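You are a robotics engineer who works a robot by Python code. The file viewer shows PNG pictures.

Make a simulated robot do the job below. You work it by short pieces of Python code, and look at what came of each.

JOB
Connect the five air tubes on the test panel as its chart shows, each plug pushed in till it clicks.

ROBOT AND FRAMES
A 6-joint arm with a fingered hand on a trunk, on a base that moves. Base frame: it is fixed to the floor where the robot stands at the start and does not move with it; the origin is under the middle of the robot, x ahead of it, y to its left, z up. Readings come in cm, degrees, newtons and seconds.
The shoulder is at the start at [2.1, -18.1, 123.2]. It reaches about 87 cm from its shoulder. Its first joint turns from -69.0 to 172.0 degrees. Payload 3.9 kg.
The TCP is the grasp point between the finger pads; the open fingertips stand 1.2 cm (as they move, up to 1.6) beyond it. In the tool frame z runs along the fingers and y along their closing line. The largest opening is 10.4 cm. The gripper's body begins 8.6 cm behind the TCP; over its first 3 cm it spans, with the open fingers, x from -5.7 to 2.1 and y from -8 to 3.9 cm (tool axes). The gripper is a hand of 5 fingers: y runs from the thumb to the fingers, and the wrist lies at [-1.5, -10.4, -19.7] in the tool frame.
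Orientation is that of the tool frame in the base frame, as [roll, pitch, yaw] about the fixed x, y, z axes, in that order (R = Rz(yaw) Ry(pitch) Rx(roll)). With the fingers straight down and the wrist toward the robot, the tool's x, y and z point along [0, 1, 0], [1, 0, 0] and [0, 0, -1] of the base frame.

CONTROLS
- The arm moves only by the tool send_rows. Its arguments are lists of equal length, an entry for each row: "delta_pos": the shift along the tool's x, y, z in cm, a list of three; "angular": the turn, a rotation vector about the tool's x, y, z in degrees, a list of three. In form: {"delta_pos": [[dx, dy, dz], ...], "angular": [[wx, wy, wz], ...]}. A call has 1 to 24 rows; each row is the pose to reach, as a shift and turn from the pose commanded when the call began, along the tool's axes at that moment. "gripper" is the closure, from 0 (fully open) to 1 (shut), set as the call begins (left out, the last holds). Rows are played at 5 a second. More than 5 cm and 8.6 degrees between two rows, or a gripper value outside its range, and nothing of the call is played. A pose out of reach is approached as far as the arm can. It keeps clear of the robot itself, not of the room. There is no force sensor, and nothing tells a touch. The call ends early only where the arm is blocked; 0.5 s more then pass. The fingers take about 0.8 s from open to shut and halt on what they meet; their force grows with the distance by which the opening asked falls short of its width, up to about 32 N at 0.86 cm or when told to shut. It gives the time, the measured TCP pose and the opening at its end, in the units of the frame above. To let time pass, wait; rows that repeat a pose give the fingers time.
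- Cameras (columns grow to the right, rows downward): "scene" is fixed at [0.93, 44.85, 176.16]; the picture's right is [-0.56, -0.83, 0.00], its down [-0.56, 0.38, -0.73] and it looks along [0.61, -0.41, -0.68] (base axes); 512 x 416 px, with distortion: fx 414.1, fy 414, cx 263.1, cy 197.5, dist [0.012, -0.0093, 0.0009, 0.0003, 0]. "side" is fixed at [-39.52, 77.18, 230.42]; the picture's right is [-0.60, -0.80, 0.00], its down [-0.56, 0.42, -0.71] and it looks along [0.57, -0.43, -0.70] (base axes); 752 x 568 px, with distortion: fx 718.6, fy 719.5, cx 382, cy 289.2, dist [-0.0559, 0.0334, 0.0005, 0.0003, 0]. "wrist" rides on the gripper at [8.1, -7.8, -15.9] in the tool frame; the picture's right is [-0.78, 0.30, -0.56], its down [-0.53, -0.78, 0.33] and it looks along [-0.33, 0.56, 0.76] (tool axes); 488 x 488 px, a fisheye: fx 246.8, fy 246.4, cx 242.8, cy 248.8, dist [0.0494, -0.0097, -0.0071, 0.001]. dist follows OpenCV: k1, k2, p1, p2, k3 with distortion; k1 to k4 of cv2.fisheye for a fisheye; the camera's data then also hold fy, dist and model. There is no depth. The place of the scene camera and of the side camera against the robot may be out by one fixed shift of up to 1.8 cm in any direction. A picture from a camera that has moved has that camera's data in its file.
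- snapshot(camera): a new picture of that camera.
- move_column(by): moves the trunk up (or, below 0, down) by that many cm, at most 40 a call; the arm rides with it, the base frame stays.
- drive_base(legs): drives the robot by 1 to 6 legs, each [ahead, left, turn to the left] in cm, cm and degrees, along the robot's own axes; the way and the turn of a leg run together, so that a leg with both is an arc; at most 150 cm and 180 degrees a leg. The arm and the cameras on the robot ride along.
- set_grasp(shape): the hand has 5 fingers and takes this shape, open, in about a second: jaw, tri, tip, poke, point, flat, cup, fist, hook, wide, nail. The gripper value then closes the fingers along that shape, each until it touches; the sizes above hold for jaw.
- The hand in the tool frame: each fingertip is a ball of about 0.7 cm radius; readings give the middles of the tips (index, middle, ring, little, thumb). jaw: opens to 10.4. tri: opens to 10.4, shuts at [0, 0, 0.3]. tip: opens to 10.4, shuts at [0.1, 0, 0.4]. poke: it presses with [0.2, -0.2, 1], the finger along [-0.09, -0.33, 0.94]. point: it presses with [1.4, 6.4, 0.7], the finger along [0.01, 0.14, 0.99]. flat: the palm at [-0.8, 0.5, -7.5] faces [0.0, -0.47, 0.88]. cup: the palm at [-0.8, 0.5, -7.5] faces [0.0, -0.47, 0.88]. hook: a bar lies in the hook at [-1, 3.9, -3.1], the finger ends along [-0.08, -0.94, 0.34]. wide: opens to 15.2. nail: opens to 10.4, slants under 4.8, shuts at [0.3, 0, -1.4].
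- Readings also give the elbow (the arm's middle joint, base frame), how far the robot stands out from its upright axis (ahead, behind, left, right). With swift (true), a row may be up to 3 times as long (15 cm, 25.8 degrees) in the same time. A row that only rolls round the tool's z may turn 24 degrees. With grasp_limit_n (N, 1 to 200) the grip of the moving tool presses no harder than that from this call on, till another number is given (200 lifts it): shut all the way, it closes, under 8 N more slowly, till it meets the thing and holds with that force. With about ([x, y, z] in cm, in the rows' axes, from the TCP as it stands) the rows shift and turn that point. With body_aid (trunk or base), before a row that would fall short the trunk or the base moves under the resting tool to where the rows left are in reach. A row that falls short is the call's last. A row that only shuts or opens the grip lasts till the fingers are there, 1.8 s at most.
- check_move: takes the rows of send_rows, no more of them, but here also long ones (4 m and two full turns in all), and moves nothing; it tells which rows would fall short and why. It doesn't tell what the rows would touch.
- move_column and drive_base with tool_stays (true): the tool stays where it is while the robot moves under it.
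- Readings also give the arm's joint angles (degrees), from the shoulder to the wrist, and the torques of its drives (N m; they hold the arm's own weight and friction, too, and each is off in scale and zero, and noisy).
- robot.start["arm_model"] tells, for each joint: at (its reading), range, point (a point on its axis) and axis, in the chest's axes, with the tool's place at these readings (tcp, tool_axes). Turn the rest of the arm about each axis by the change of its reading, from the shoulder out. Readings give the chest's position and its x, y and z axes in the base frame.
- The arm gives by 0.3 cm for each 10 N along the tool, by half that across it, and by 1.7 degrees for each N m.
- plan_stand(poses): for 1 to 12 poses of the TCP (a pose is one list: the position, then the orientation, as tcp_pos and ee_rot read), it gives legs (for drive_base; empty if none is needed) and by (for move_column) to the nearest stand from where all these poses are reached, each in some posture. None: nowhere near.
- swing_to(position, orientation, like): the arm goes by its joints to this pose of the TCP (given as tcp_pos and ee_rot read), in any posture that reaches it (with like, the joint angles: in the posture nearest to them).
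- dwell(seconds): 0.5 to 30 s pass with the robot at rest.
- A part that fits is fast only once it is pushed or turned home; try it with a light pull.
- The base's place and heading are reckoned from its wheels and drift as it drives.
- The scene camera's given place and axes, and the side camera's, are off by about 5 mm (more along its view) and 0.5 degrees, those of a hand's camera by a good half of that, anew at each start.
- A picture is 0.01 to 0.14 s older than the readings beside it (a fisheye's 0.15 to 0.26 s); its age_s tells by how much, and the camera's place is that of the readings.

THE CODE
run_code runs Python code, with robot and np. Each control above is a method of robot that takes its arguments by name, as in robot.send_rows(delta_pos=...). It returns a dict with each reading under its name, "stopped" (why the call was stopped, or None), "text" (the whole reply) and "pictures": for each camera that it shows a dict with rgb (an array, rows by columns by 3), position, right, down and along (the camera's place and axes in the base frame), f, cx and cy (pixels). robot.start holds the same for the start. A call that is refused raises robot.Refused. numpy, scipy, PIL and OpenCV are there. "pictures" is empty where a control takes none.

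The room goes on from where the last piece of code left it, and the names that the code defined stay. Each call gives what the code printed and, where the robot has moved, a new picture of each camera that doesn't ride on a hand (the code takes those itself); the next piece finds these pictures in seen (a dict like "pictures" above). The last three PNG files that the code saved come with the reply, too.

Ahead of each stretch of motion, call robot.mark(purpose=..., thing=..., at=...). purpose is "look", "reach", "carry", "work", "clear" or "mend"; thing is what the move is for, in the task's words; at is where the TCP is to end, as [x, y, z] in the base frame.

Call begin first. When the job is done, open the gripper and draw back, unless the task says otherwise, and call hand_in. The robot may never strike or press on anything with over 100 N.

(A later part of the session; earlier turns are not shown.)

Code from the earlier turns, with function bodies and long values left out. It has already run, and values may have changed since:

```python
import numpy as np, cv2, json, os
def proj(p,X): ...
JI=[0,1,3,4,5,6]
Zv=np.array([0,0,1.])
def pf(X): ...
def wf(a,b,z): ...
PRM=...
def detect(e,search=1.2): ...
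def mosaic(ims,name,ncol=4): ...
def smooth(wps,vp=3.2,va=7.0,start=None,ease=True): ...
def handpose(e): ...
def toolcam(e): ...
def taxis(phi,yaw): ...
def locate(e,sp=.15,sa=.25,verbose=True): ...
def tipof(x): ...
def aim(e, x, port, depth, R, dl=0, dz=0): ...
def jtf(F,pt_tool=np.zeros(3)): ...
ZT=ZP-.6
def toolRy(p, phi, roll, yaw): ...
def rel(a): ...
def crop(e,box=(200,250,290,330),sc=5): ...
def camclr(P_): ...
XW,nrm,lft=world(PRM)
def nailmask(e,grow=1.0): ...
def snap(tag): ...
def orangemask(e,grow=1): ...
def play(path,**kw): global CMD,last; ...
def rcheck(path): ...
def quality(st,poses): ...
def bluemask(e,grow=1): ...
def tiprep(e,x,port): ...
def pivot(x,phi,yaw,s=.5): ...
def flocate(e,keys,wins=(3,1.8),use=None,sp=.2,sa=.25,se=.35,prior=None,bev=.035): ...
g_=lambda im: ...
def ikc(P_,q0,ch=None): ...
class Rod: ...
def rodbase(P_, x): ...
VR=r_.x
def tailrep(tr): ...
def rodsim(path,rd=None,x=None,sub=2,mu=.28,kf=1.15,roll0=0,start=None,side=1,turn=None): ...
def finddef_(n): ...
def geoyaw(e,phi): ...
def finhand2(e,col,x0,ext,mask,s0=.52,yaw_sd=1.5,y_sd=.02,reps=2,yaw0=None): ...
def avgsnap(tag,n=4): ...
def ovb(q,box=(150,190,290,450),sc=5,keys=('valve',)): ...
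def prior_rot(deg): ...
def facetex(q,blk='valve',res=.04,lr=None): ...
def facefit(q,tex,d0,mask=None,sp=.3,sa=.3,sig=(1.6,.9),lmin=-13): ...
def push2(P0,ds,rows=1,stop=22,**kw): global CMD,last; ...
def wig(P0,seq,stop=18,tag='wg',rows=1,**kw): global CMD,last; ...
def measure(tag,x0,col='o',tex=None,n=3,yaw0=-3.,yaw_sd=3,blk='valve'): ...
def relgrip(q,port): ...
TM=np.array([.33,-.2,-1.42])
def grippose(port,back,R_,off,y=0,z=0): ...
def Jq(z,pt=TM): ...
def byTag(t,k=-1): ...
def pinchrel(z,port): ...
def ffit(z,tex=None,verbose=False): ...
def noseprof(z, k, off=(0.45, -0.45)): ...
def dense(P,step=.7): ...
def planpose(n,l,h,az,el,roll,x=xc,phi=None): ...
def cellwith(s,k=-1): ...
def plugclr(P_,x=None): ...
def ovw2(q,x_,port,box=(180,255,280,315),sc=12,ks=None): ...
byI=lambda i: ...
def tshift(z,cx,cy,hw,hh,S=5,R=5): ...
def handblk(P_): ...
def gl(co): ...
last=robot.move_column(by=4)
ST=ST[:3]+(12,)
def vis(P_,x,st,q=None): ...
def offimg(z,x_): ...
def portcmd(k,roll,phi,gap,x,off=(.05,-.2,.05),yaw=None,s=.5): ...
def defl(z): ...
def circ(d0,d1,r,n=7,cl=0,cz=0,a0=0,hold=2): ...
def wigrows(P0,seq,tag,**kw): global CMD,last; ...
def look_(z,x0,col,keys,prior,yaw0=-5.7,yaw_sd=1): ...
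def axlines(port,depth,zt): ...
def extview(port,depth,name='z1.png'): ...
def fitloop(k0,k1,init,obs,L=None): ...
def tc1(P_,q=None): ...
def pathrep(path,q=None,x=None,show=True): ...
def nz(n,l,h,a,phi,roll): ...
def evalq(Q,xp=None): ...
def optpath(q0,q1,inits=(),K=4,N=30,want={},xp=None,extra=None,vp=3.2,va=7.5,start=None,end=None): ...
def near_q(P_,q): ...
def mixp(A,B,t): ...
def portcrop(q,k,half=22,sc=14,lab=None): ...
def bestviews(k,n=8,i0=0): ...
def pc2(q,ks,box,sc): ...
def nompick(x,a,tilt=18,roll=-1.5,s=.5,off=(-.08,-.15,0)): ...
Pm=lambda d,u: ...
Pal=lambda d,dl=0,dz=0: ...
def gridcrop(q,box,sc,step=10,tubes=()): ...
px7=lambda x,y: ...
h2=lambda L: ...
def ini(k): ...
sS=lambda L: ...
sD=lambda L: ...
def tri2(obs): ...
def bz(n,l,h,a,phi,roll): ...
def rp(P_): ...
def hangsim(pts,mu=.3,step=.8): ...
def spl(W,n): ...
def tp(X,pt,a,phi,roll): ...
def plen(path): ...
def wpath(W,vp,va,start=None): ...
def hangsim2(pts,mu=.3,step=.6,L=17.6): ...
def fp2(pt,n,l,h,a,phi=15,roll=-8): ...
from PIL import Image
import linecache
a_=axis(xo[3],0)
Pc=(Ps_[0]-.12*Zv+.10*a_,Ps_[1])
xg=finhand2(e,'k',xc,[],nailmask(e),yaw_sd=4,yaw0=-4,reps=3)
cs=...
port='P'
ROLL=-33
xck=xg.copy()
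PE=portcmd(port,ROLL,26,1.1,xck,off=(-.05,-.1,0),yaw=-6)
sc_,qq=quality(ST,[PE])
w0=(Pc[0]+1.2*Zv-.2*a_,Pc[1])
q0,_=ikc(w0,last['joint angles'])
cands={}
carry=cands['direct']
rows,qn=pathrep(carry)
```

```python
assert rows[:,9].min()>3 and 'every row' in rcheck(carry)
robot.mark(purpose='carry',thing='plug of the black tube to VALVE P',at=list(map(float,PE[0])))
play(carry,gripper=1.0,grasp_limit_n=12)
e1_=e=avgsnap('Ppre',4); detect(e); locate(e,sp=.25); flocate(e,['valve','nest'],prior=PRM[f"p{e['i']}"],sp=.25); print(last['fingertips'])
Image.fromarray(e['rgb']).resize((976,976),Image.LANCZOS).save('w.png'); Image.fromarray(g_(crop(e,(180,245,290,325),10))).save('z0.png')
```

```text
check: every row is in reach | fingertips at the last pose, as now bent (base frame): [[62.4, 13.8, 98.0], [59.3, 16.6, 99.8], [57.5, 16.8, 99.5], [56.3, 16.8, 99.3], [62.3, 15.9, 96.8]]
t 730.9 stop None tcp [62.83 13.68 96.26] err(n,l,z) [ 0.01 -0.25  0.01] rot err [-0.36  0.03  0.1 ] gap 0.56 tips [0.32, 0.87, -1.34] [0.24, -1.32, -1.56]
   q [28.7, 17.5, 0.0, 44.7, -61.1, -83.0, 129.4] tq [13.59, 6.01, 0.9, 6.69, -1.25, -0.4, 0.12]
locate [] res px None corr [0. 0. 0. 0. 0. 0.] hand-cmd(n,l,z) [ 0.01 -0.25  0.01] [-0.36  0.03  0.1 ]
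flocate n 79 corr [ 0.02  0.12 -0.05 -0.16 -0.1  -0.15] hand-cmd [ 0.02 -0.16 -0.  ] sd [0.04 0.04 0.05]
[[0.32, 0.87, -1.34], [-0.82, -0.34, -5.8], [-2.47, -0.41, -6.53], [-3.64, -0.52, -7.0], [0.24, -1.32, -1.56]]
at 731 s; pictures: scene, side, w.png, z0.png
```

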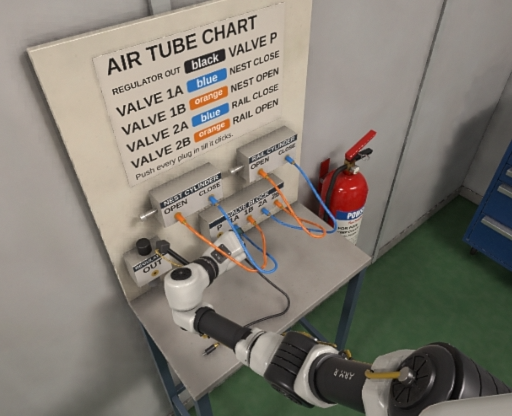

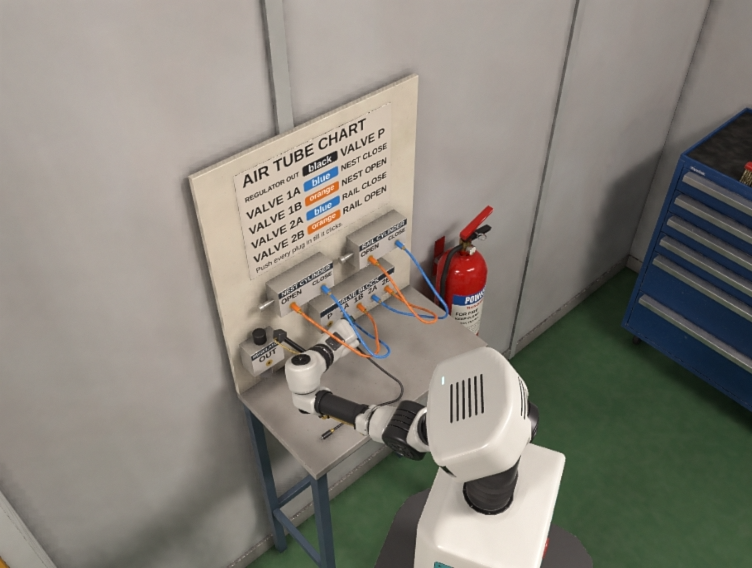

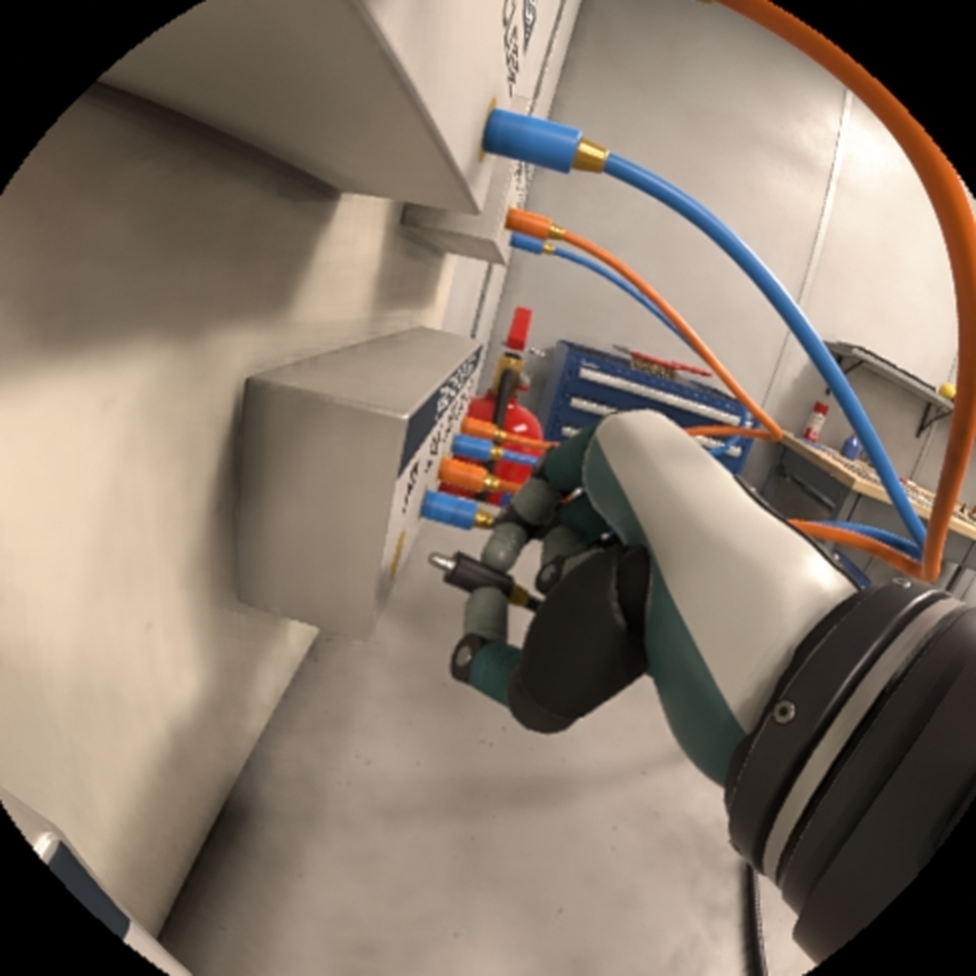

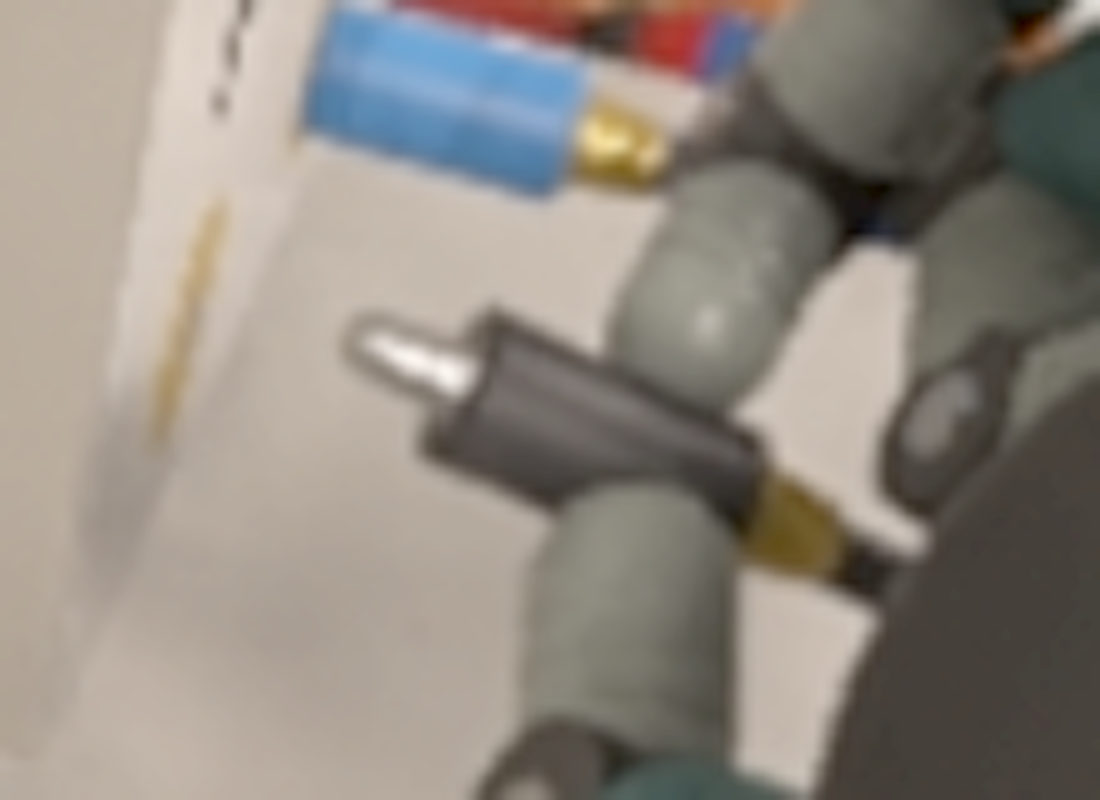

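```python
m_=nailmask(e)|bluemask(e,0)|orangemask(e,0)
res_=[]
for y0 in (-12,-9,-6,-3,0):
    xh=finhand2(e,'k',pivot(xck,-2,y0,s=.55),[],m_,yaw_sd=.5,yaw0=y0,reps=3); tiprep(e,xh,port); res_.append(xh)
xf=finhand2(e,'k',pivot(xck,-2,-6,s=.55),[],m_,yaw_sd=6,yaw0=-6,reps=3); tiprep(e,xf,port); print(offimg(e,xf), geoyaw(e,xf[3]))
Image.fromarray(ovw2(e,xf,port)).save('z0.png'); extview(port,-1.1)
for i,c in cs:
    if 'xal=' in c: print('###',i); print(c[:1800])
```

```text
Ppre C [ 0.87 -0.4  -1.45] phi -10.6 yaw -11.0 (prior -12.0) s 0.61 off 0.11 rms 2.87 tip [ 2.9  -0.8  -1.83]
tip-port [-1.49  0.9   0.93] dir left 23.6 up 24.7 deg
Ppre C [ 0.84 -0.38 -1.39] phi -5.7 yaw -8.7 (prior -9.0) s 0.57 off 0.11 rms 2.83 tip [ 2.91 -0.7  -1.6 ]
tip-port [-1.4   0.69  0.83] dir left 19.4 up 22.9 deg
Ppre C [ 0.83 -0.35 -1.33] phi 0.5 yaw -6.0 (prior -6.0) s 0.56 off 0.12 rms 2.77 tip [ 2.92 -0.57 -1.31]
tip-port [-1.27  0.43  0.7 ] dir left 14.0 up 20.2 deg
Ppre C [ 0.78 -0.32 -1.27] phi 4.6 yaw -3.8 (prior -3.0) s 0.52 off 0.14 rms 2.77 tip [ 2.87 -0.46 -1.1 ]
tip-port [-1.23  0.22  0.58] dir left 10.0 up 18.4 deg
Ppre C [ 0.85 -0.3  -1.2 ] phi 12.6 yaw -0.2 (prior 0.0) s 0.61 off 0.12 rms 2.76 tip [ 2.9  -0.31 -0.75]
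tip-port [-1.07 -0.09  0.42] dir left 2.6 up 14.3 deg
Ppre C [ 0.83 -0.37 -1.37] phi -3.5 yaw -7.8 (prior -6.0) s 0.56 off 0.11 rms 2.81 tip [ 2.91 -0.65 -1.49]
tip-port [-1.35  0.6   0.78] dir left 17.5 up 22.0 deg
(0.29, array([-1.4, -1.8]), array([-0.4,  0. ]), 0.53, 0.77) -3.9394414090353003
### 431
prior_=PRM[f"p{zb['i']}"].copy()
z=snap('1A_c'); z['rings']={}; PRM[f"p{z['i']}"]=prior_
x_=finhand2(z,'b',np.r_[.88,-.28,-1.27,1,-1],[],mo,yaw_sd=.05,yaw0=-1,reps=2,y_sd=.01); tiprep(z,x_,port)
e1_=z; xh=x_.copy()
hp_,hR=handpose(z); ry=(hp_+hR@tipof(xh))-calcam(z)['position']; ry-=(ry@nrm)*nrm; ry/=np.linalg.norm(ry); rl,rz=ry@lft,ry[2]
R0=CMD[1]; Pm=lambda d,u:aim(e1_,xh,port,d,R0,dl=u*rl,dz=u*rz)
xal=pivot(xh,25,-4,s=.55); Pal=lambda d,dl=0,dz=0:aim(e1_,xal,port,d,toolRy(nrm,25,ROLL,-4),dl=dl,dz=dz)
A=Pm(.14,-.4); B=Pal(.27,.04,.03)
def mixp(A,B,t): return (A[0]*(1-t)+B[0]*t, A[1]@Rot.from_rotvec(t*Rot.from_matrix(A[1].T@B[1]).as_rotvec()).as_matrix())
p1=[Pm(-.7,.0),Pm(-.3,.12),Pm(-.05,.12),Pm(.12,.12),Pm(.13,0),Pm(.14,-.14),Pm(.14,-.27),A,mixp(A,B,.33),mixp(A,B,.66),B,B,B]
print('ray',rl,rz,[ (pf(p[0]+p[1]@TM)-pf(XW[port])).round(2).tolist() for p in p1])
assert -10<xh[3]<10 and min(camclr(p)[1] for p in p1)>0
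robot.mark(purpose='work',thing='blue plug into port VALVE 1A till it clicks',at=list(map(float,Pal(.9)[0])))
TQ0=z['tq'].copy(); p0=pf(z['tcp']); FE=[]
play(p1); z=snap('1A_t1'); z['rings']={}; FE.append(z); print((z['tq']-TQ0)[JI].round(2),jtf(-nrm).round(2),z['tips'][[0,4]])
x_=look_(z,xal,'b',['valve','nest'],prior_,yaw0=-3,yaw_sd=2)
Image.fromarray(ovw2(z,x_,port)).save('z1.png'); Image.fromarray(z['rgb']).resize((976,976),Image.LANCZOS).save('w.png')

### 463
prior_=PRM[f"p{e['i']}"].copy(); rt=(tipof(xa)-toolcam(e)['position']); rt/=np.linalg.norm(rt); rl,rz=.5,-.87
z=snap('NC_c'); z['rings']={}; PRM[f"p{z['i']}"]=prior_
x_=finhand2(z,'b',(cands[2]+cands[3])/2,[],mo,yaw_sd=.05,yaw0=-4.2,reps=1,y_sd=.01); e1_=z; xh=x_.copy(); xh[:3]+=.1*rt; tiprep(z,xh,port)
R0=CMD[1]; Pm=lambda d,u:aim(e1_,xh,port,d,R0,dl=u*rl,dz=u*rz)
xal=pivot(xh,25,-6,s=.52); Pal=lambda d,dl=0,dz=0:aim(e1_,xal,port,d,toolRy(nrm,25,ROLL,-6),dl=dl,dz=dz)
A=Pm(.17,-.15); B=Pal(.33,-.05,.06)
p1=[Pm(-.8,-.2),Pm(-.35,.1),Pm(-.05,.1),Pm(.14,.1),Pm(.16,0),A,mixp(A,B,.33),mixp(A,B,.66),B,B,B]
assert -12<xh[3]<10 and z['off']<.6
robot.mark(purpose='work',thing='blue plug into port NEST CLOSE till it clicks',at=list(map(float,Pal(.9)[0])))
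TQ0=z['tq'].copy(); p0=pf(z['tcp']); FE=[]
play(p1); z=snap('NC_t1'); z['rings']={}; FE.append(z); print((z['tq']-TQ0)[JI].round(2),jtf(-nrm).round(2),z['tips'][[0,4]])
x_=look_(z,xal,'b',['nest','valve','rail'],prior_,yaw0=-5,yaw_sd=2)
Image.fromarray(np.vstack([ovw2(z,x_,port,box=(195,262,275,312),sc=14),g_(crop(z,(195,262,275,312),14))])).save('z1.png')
at 732 s; pictures: z0.png, z1.png
```

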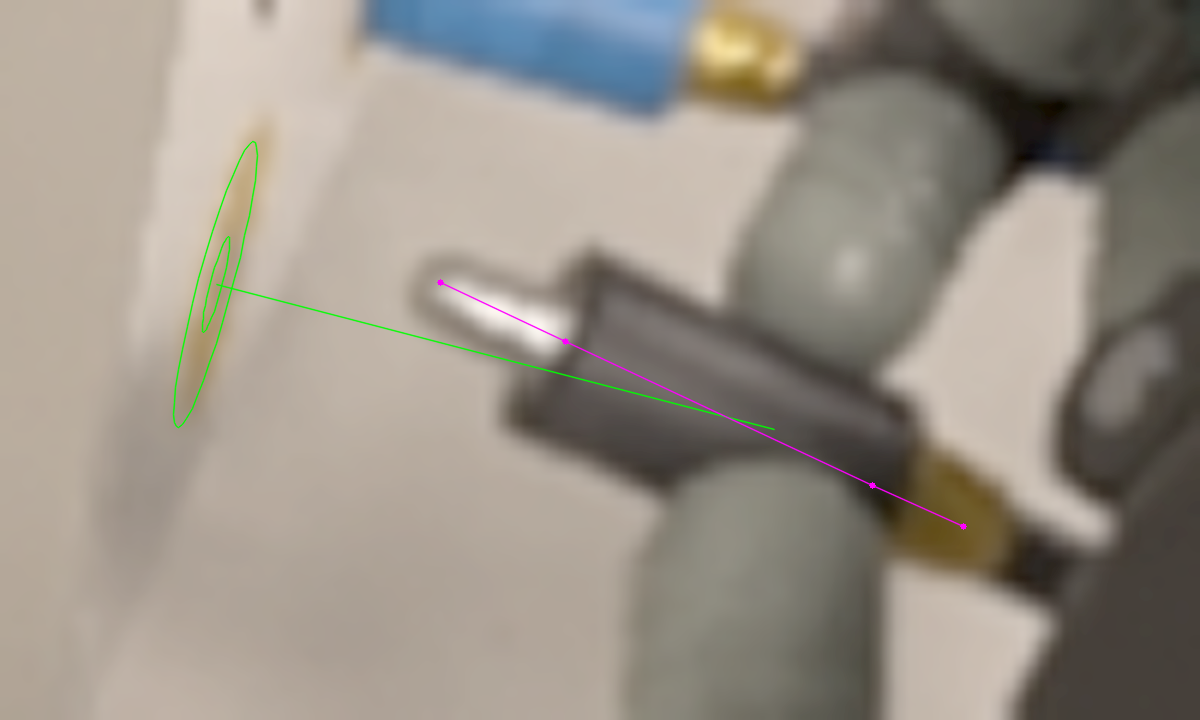

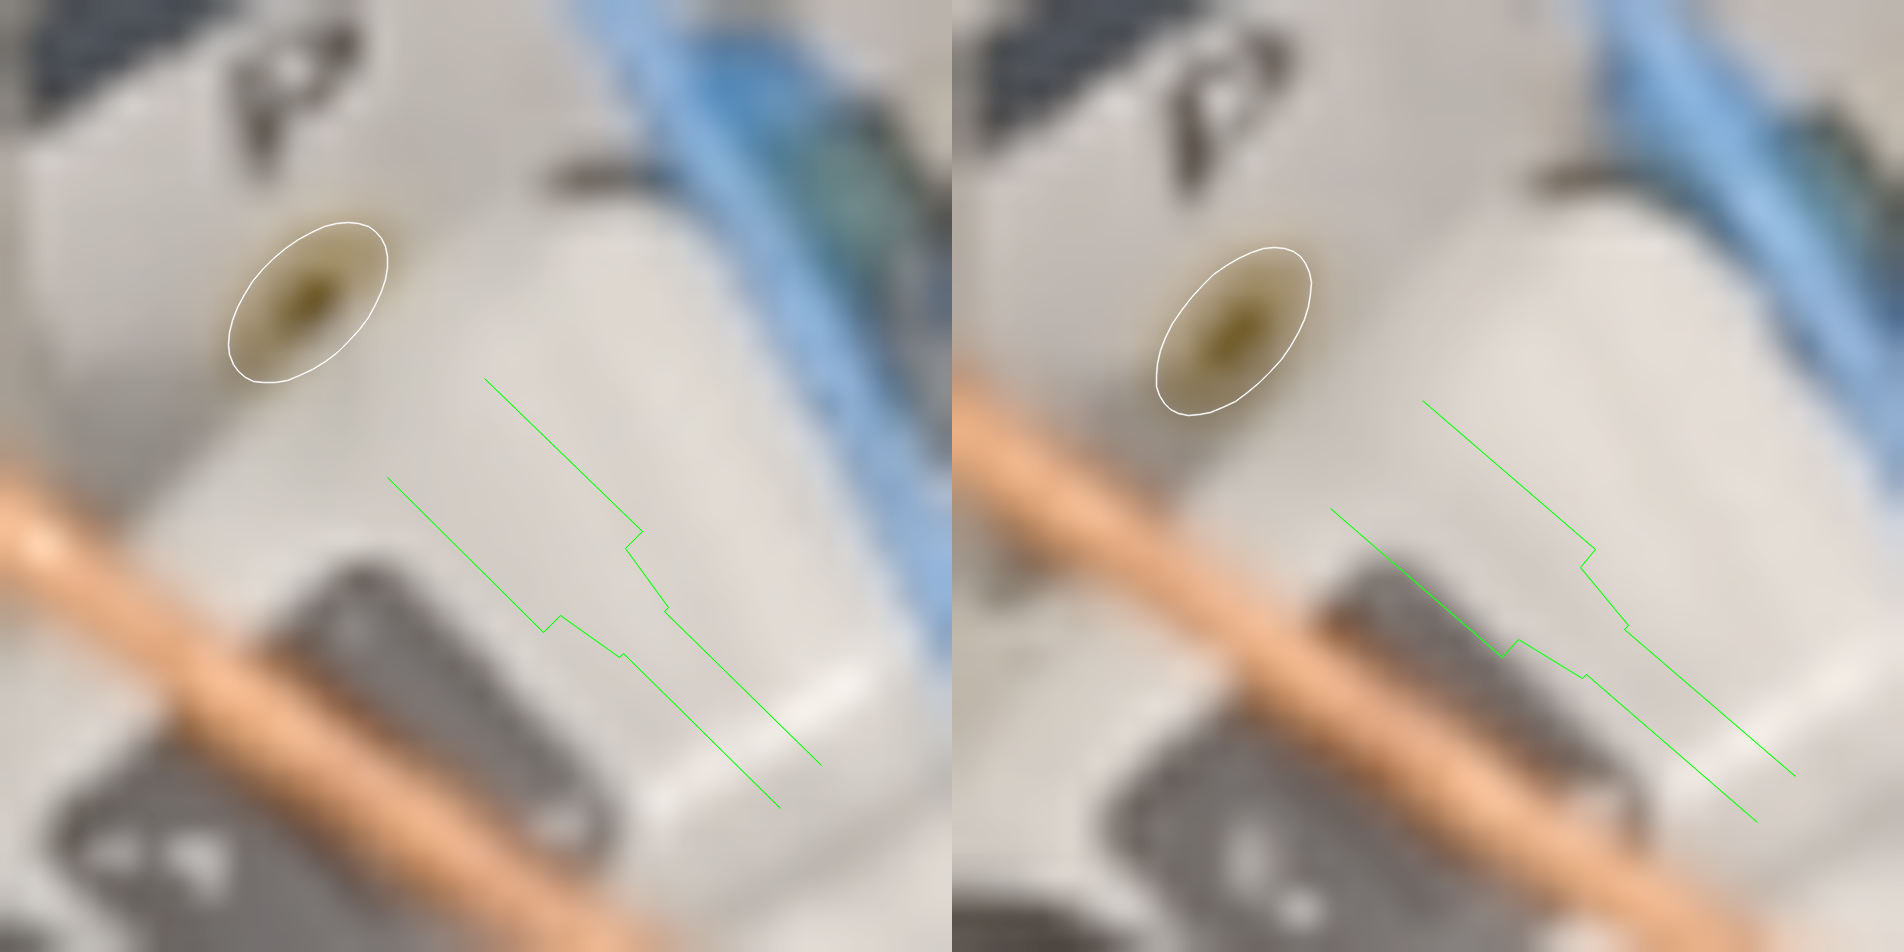

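```python
eA=avgsnap('Ppre2',14); eA['rings']={}; PRM[f"p{eA['i']}"]=PRM[f"p{e1_['i']}"].copy()
def outl(z,x,box=(208,268,272,310),sc=14):
    im=g_(g_(crop(z,box,sc))).copy(); tc=toolcam(z); a=taxis(*x[3:5]); P2=lambda X_:((proj(tc,X_)-box[:2]+.5)*sc*16).astype(np.int32)
    u=np.cross(a,[0,1,0]); u/=np.linalg.norm(u); v=np.cross(a,u); th=np.linspace(0,2*np.pi,60)
    for s,r in ((1.2,.63),(-1.2,.63),(2.1,.2),(1.2,.2),(-1.97,.3)):
        cv2.polylines(im,[P2(x[:3]+s*a+r*(np.cos(th)[:,None]*u+np.sin(th)[:,None]*v))],True,(0,255,0),1,cv2.LINE_AA,4)
    return im
mosaic([g_(g_(crop(eA,(208,268,272,310),14)))]+[outl(eA,x) for x in res_[1:]]+[outl(eA,xf)],'z1.png',ncol=2)
print(finddef_('geoyaw')); print(cellwith("snap('1A_t1')",-1)[:0]); 
for t in ('1A_c','1A_t1','NC_c','NC_t1'):
    z=byTag(t); print(t,z['x'].round(2),z['tips'][[0,4]].tolist(),round(z['off'],2))
```

```text
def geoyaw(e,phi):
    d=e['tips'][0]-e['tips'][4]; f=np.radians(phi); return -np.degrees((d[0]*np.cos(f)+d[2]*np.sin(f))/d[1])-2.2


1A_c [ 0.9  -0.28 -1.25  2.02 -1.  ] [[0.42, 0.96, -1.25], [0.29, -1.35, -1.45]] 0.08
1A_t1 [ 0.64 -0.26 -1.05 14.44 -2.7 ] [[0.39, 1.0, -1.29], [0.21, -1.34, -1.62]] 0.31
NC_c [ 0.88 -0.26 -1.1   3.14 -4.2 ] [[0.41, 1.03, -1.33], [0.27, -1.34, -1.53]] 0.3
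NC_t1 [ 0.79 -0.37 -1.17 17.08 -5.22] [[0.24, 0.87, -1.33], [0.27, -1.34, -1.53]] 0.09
at 732 s; pictures: z1.png
```

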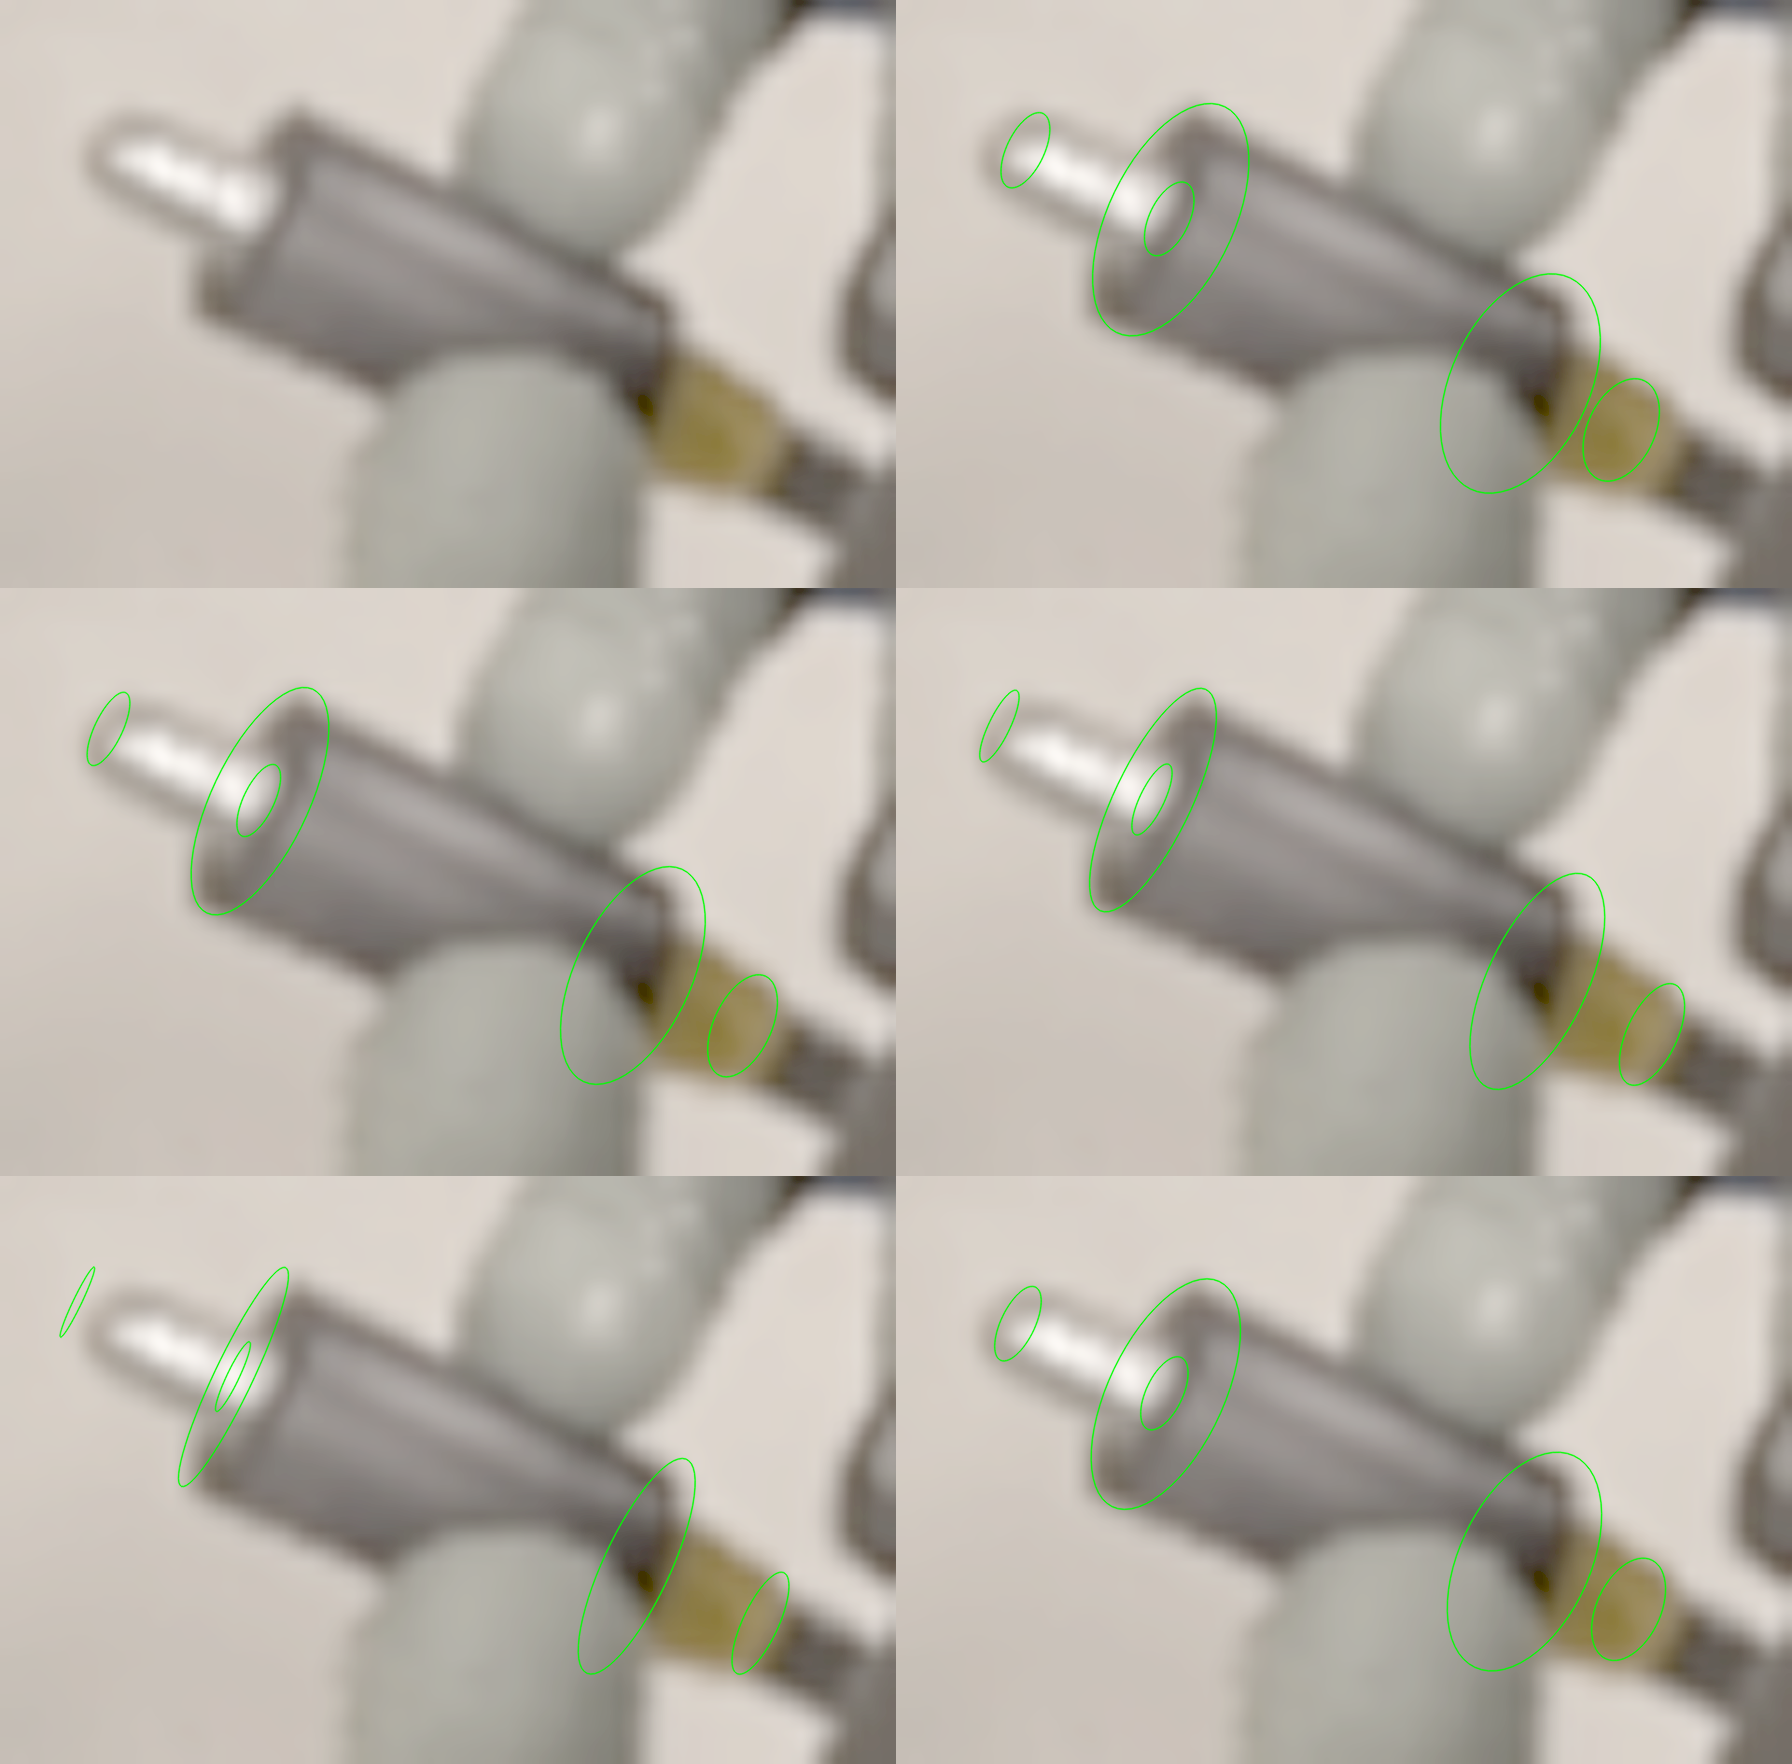

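```python
prior_=PRM[f"p{e1_['i']}"].copy()
z=snap('P_c'); z['rings']={}; PRM[f"p{z['i']}"]=prior_
x_=finhand2(z,'k',res_[3],[],m_,yaw_sd=.05,yaw0=-3.8,reps=1,y_sd=.01); e1_=z; xh=(x_+res_[3])/2
rt=(tipof(xh)-toolcam(z)['position']); rt/=np.linalg.norm(rt); xh[:3]+=.08*rt; tiprep(z,xh,port)
hp_,hR=handpose(z); ry=hR@rt; ry-=(ry@nrm)*nrm; ry/=np.linalg.norm(ry); rl,rz=ry@lft,ry[2]
R0=toolRy(nrm,27.5,ROLL,-6); Pm=lambda d,u:aim(e1_,xh,port,d,R0,dl=u*rl,dz=u*rz)
xal=pivot(xh,31,-6,s=.52); Pal=lambda d,dl=0,dz=0:aim(e1_,xal,port,d,toolRy(nrm,31,ROLL,-6),dl=dl,dz=dz)
A=Pm(.17,-.2); B=Pal(.32,.10,.09)
p1=[Pm(-.8,-.15),Pm(-.35,.12),Pm(-.05,.12),Pm(.13,.12),Pm(.15,0),Pm(.16,-.1),A,mixp(A,B,.25),mixp(A,B,.5),mixp(A,B,.75),B,B,B]
print('ray',rl,rz); 
for p in p1: print((pf(p[0]+p[1]@TM)-pf(XW[port])).round(2),camclr(p),tc1(p),handblk(p))
print([ (camclr(Pal(d,.2,.2))) for d in (.5,.9,1.3,1.7)])
rcheck(p1)
```

```text
P_c C [ 0.79 -0.33 -1.24] phi 3.4 yaw -3.8 (prior -3.8) s 0.53 off 0.18 rms 2.56 tip [ 2.88 -0.47 -1.12]
tip-port [-1.23  0.16  0.55] dir left 10.3 up 18.9 deg
ray -0.8594629704377746 -0.5099992430797095
[-3.24 -0.16 -0.62] ('knob', np.float64(1.52)) (1.6, 'b2', 12) (1.2, 'plug1A')
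[-2.79 -0.39 -0.76] ('knob', np.float64(1.08)) (1.4, 'b2', 12) (0.9, 'plug1A')
[-2.49 -0.39 -0.76] ('knob', np.float64(0.81)) (1.4, 'b2', 12) (0.8, 'plug1A')
[-2.31 -0.39 -0.76] ('knob', np.float64(0.65)) (1.4, 'b2', 12) (0.8, 'plug1A')
[-2.29 -0.29 -0.7 ] ('knob', np.float64(0.64)) (1.5, 'b2', 12) (0.8, 'knob')
[-2.28 -0.2  -0.64] ('knob', np.float64(0.64)) (1.6, 'b2', 12) (0.7, 'knob')
[-2.27 -0.12 -0.59] ('knob', np.float64(0.63)) (1.7, 'b2', 12) (0.7, 'knob')
[-2.29 -0.01 -0.37] ('knob', np.float64(0.92)) (2.0, 'b2', 12) (0.9, 'knob')
[-2.31  0.1  -0.14] ('knob', np.float64(1.21)) (2.2, 'b2', 12) (1.1, 'knob')
[-2.33  0.21  0.08] ('knob', np.float64(1.51)) (2.3, 'o2', 3) (1.2, 'valve')
[-2.35  0.32  0.3 ] ('knob', np.float64(1.79)) (2.1, 'o2', 3) (1.3, 'valve')
[-2.35  0.32  0.3 ] ('knob', np.float64(1.79)) (2.1, 'o2', 3) (1.3, 'valve')
[-2.35  0.32  0.3 ] ('knob', np.float64(1.79)) (2.1, 'o2', 3) (1.3, 'valve')
[('knob', np.float64(1.63)), ('knob', np.float64(1.26)), ('knob', np.float64(0.87)), ('knob', np.float64(0.47))]
check: every row is in reach | fingertips at the last pose, as now bent (base frame): [[63.7, 14.4, 98.2], [60.2, 17.1, 100.1], [58.4, 17.0, 99.7], [57.2, 17.0, 99.4], [63.5, 16.3, 97.1]]
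at 732 s; pictures: scene, side
```

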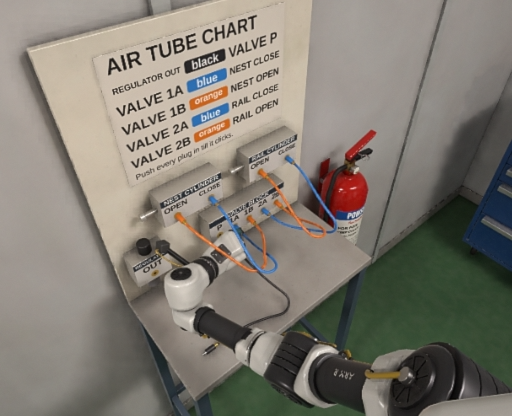

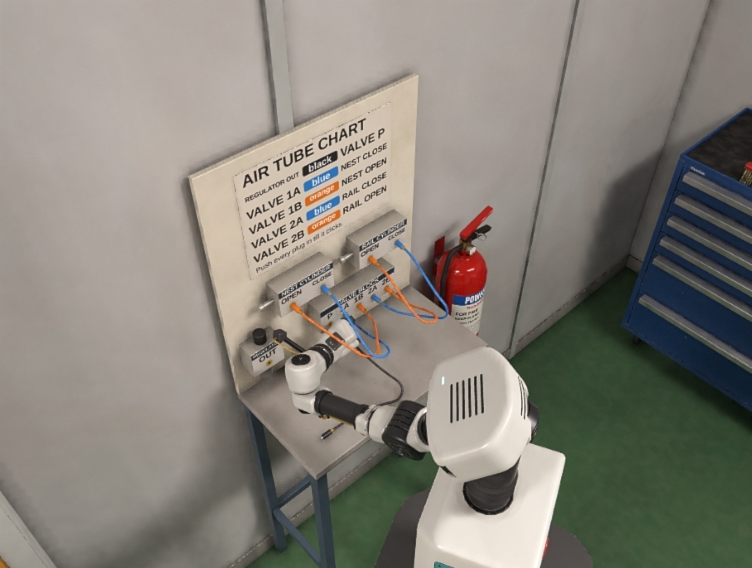

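```python
robot.mark(purpose='work',thing='black plug into port VALVE P till it clicks',at=list(map(float,Pal(.9)[0])))
TQ0=z['tq'].copy(); p0=pf(z['tcp']); FE=[]
play(p1); z=avgsnap('P_t1',3); z['rings']={}; FE.append(z); print((z['tq']-TQ0)[JI].round(2),jtf(-nrm).round(2),z['tips'][[0,4]])
x_=look_(z,xal,'k',['valve','nest'],prior_,yaw0=-5,yaw_sd=2)
Image.fromarray(np.vstack([ovw2(z,x_,port,box=(195,262,275,312),sc=14),g_(g_(crop(z,(195,262,275,312),14)))])).save('z1.png')
```

```text
t 735.0 stop None tcp [64.18 14.54 96.56] err(n,l,z) [-0.02  0.04 -0.13] rot err [-0.16 -0.16  0.14] gap 0.48 tips [0.3, 0.92, -1.19] [0.22, -1.3, -1.63]
   q [28.7, 17.5, 0.0, 43.8, -63.8, -79.4, 133.7] tq [16.05, 7.16, 0.73, 7.06, -1.69, -0.27, 0.26]
[ 2.46  1.15  0.37 -0.44  0.13  0.14] [-0.35 -0.08 -0.15  0.06 -0.18 -0.02] [[ 0.3   0.92 -1.19]
 [ 0.22 -1.3  -1.63]]
flocate n 73 corr [-0.05 -0.08 -0.01 -0.32  0.04 -0.16] hand-cmd [-0.14 -0.08 -0.05] sd [0.04 0.04 0.05]
P_t1 C [ 0.66 -0.25 -1.02] phi 17.6 yaw -7.9 (prior -5.0) s 0.51 off 0.25 rms 2.84 tip [ 2.64 -0.54 -0.39]
tip-port [0.04 0.48 0.47] dir left 9.0 up 9.9 deg
at 735 s; pictures: scene, side, z1.png
```

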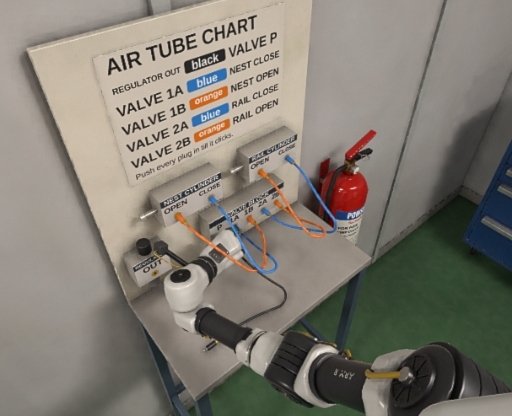

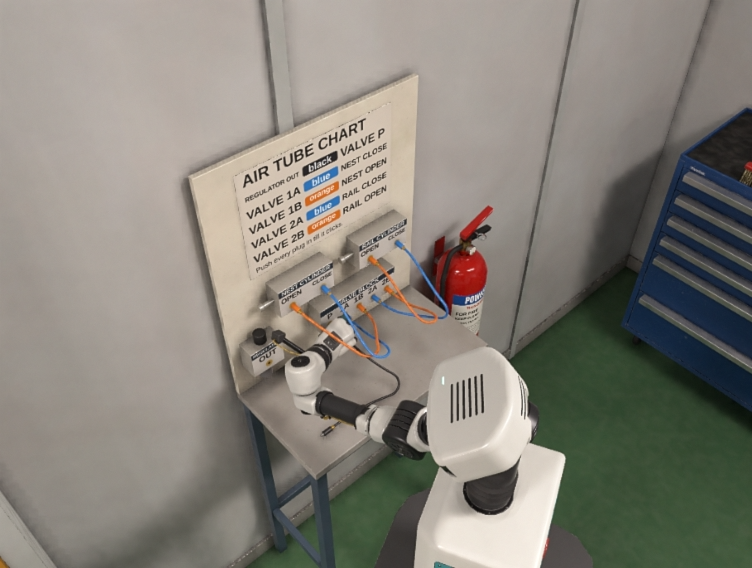

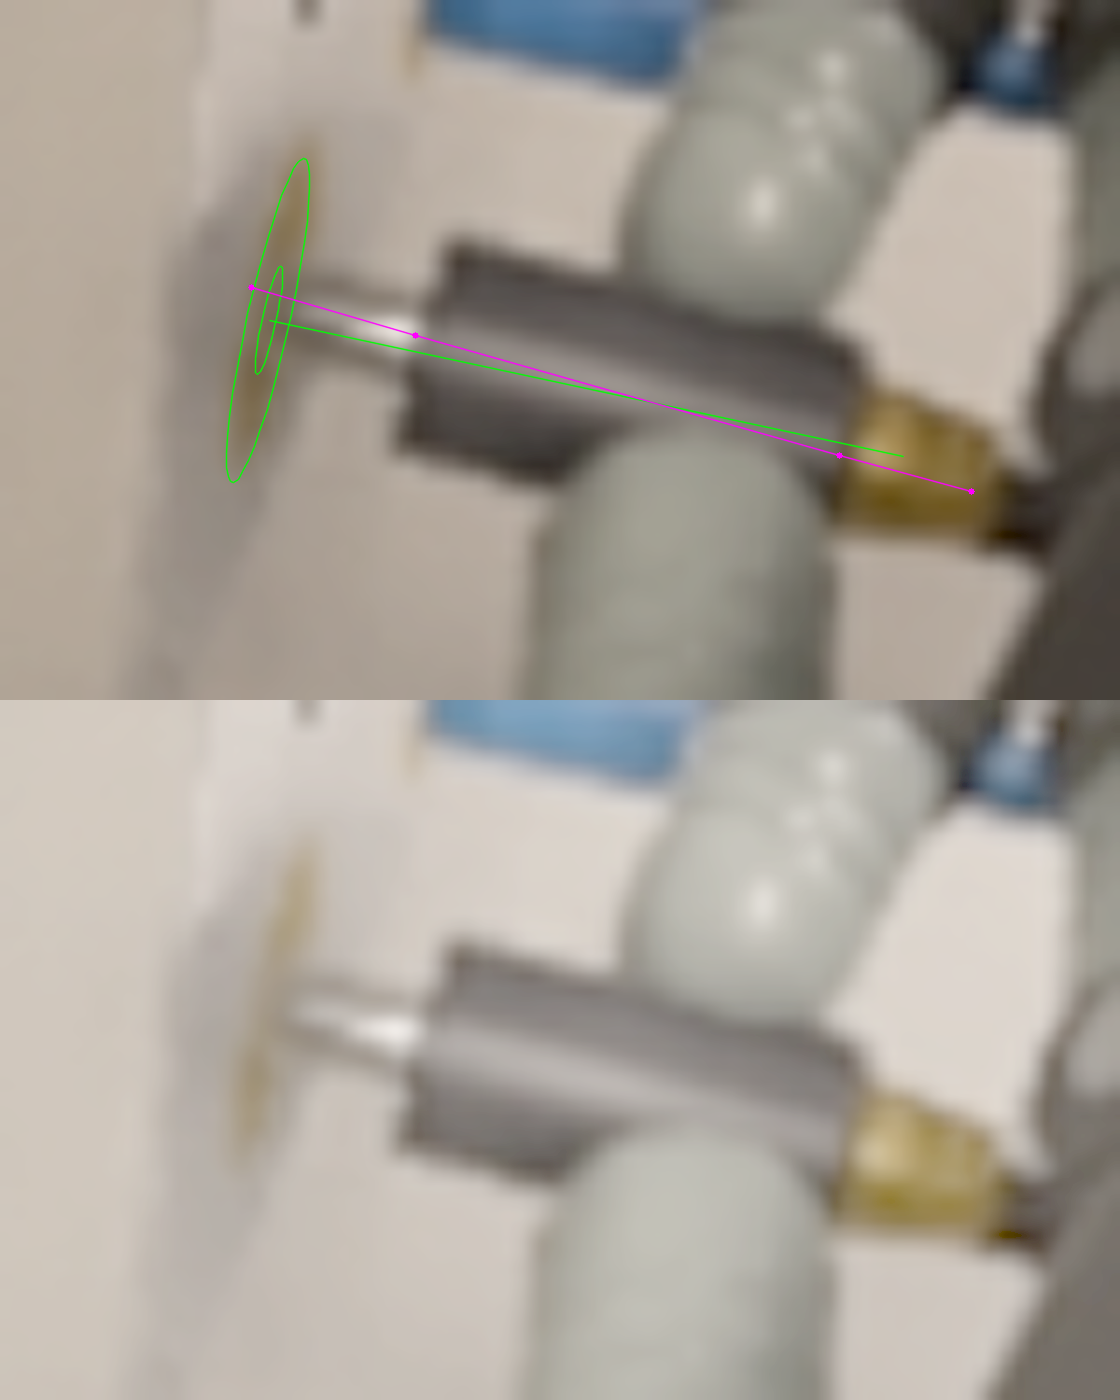

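```python
P0=Pal(0); cl,cz=.12,.09
wigrows(P0,circ(.42,.8,.14,cl=cl,cz=cz),'P_w1',gripper=1,grasp_limit_n=18); z=FE[-1]
x_=look_(z,xal,'k',['valve','nest'],prior_,yaw0=-5.5,yaw_sd=1)
Image.fromarray(np.vstack([ovw2(z,x_,port,box=(195,262,275,312),sc=14),g_(g_(crop(z,(195,262,275,312),14)))])).save('z1.png')
```

```text
P_w1 cmd [0.8  0.12 0.09] tcp moved [1.47 0.63 0.29] F 5.9 [ 4.41  1.24  1.7  -0.85  1.08  0.2 ] [ 0.39  0.86 -1.25] [ 0.22 -1.3  -1.63] None
flocate n 71 corr [ 0.13  0.02 -0.01 -0.29  0.08 -0.16] hand-cmd [-0.39 -0.11 -0.07] sd [0.04 0.04 0.04]
P_w1 C [ 0.7  -0.3  -1.14] phi 25.5 yaw -5.4 (prior -5.5) s 0.49 off 0.10 rms 2.71 tip [ 2.58 -0.5  -0.24]
tip-port [0.29 0.35 0.34] dir left 2.7 up 4.9 deg
at 737 s; pictures: scene, side, z1.png
```

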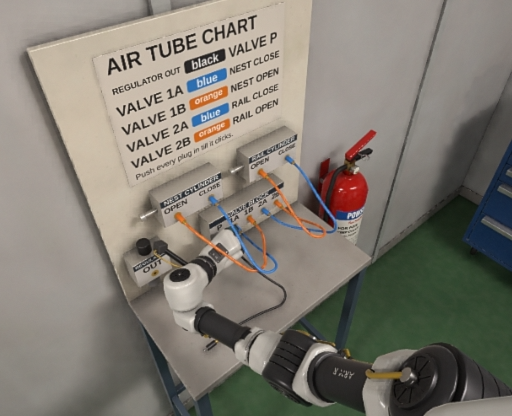

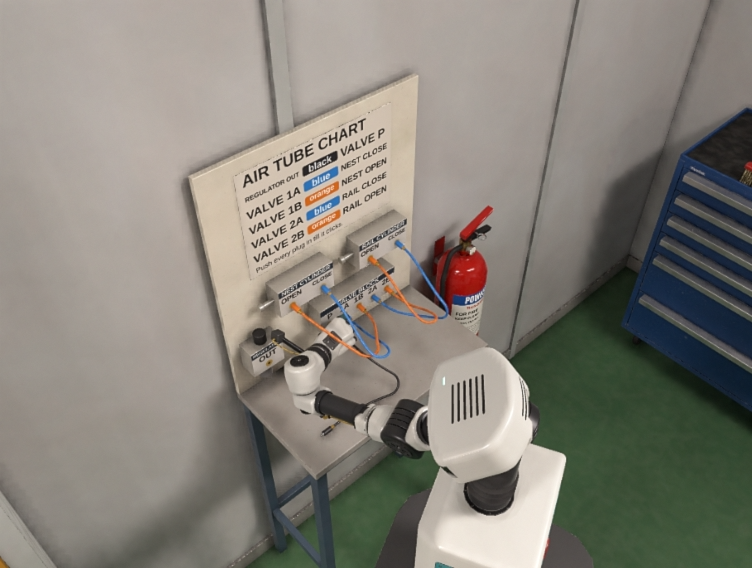

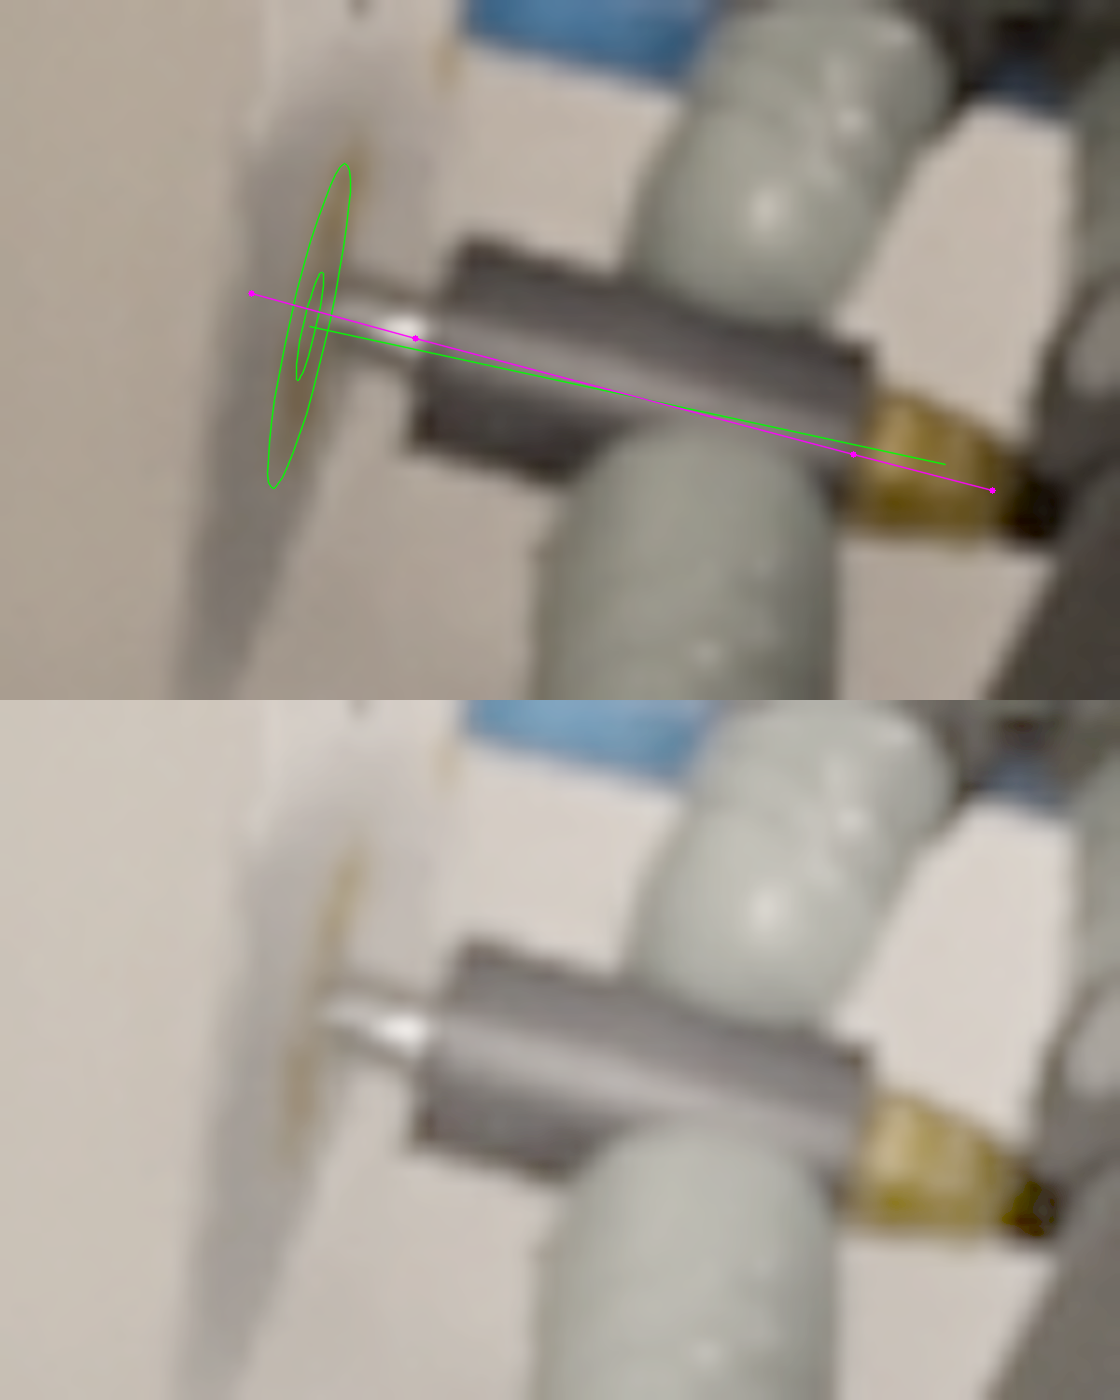

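```python
cl,cz=.17,.12
wigrows(P0,circ(.85,1.25,.2,cl=cl,cz=cz,n=9,a0=-60),'P_w2',gripper=1,grasp_limit_n=200); z=FE[-1]
x_=look_(z,xal,'k',['valve','nest'],prior_,yaw0=-5.5,yaw_sd=1)
Image.fromarray(np.vstack([ovw2(z,x_,port,box=(195,262,275,312),sc=14),g_(g_(crop(z,(195,262,275,312),14)))])).save('z1.png')
```

```text
P_w2 cmd [1.25 0.17 0.12] tcp moved [1.76 0.63 0.36] F 11.5 [ 5.35  2.47  1.81 -0.98  2.09  0.25] [ 0.32  0.89 -1.19] [ 0.07 -1.18 -1.51] None
flocate n 68 corr [ 0.09  0.08 -0.03 -0.18 -0.08 -0.22] hand-cmd [-0.58 -0.08 -0.08] sd [0.04 0.04 0.05]
P_w2 C [ 0.51 -0.21 -1.07] phi 25.1 yaw -5.8 (prior -5.5) s 0.41 off 0.12 rms 2.80 tip [ 2.4  -0.42 -0.19]
tip-port [0.42 0.3  0.29] dir left 3.0 up 5.3 deg
at 739 s; pictures: scene, side, z1.png
```

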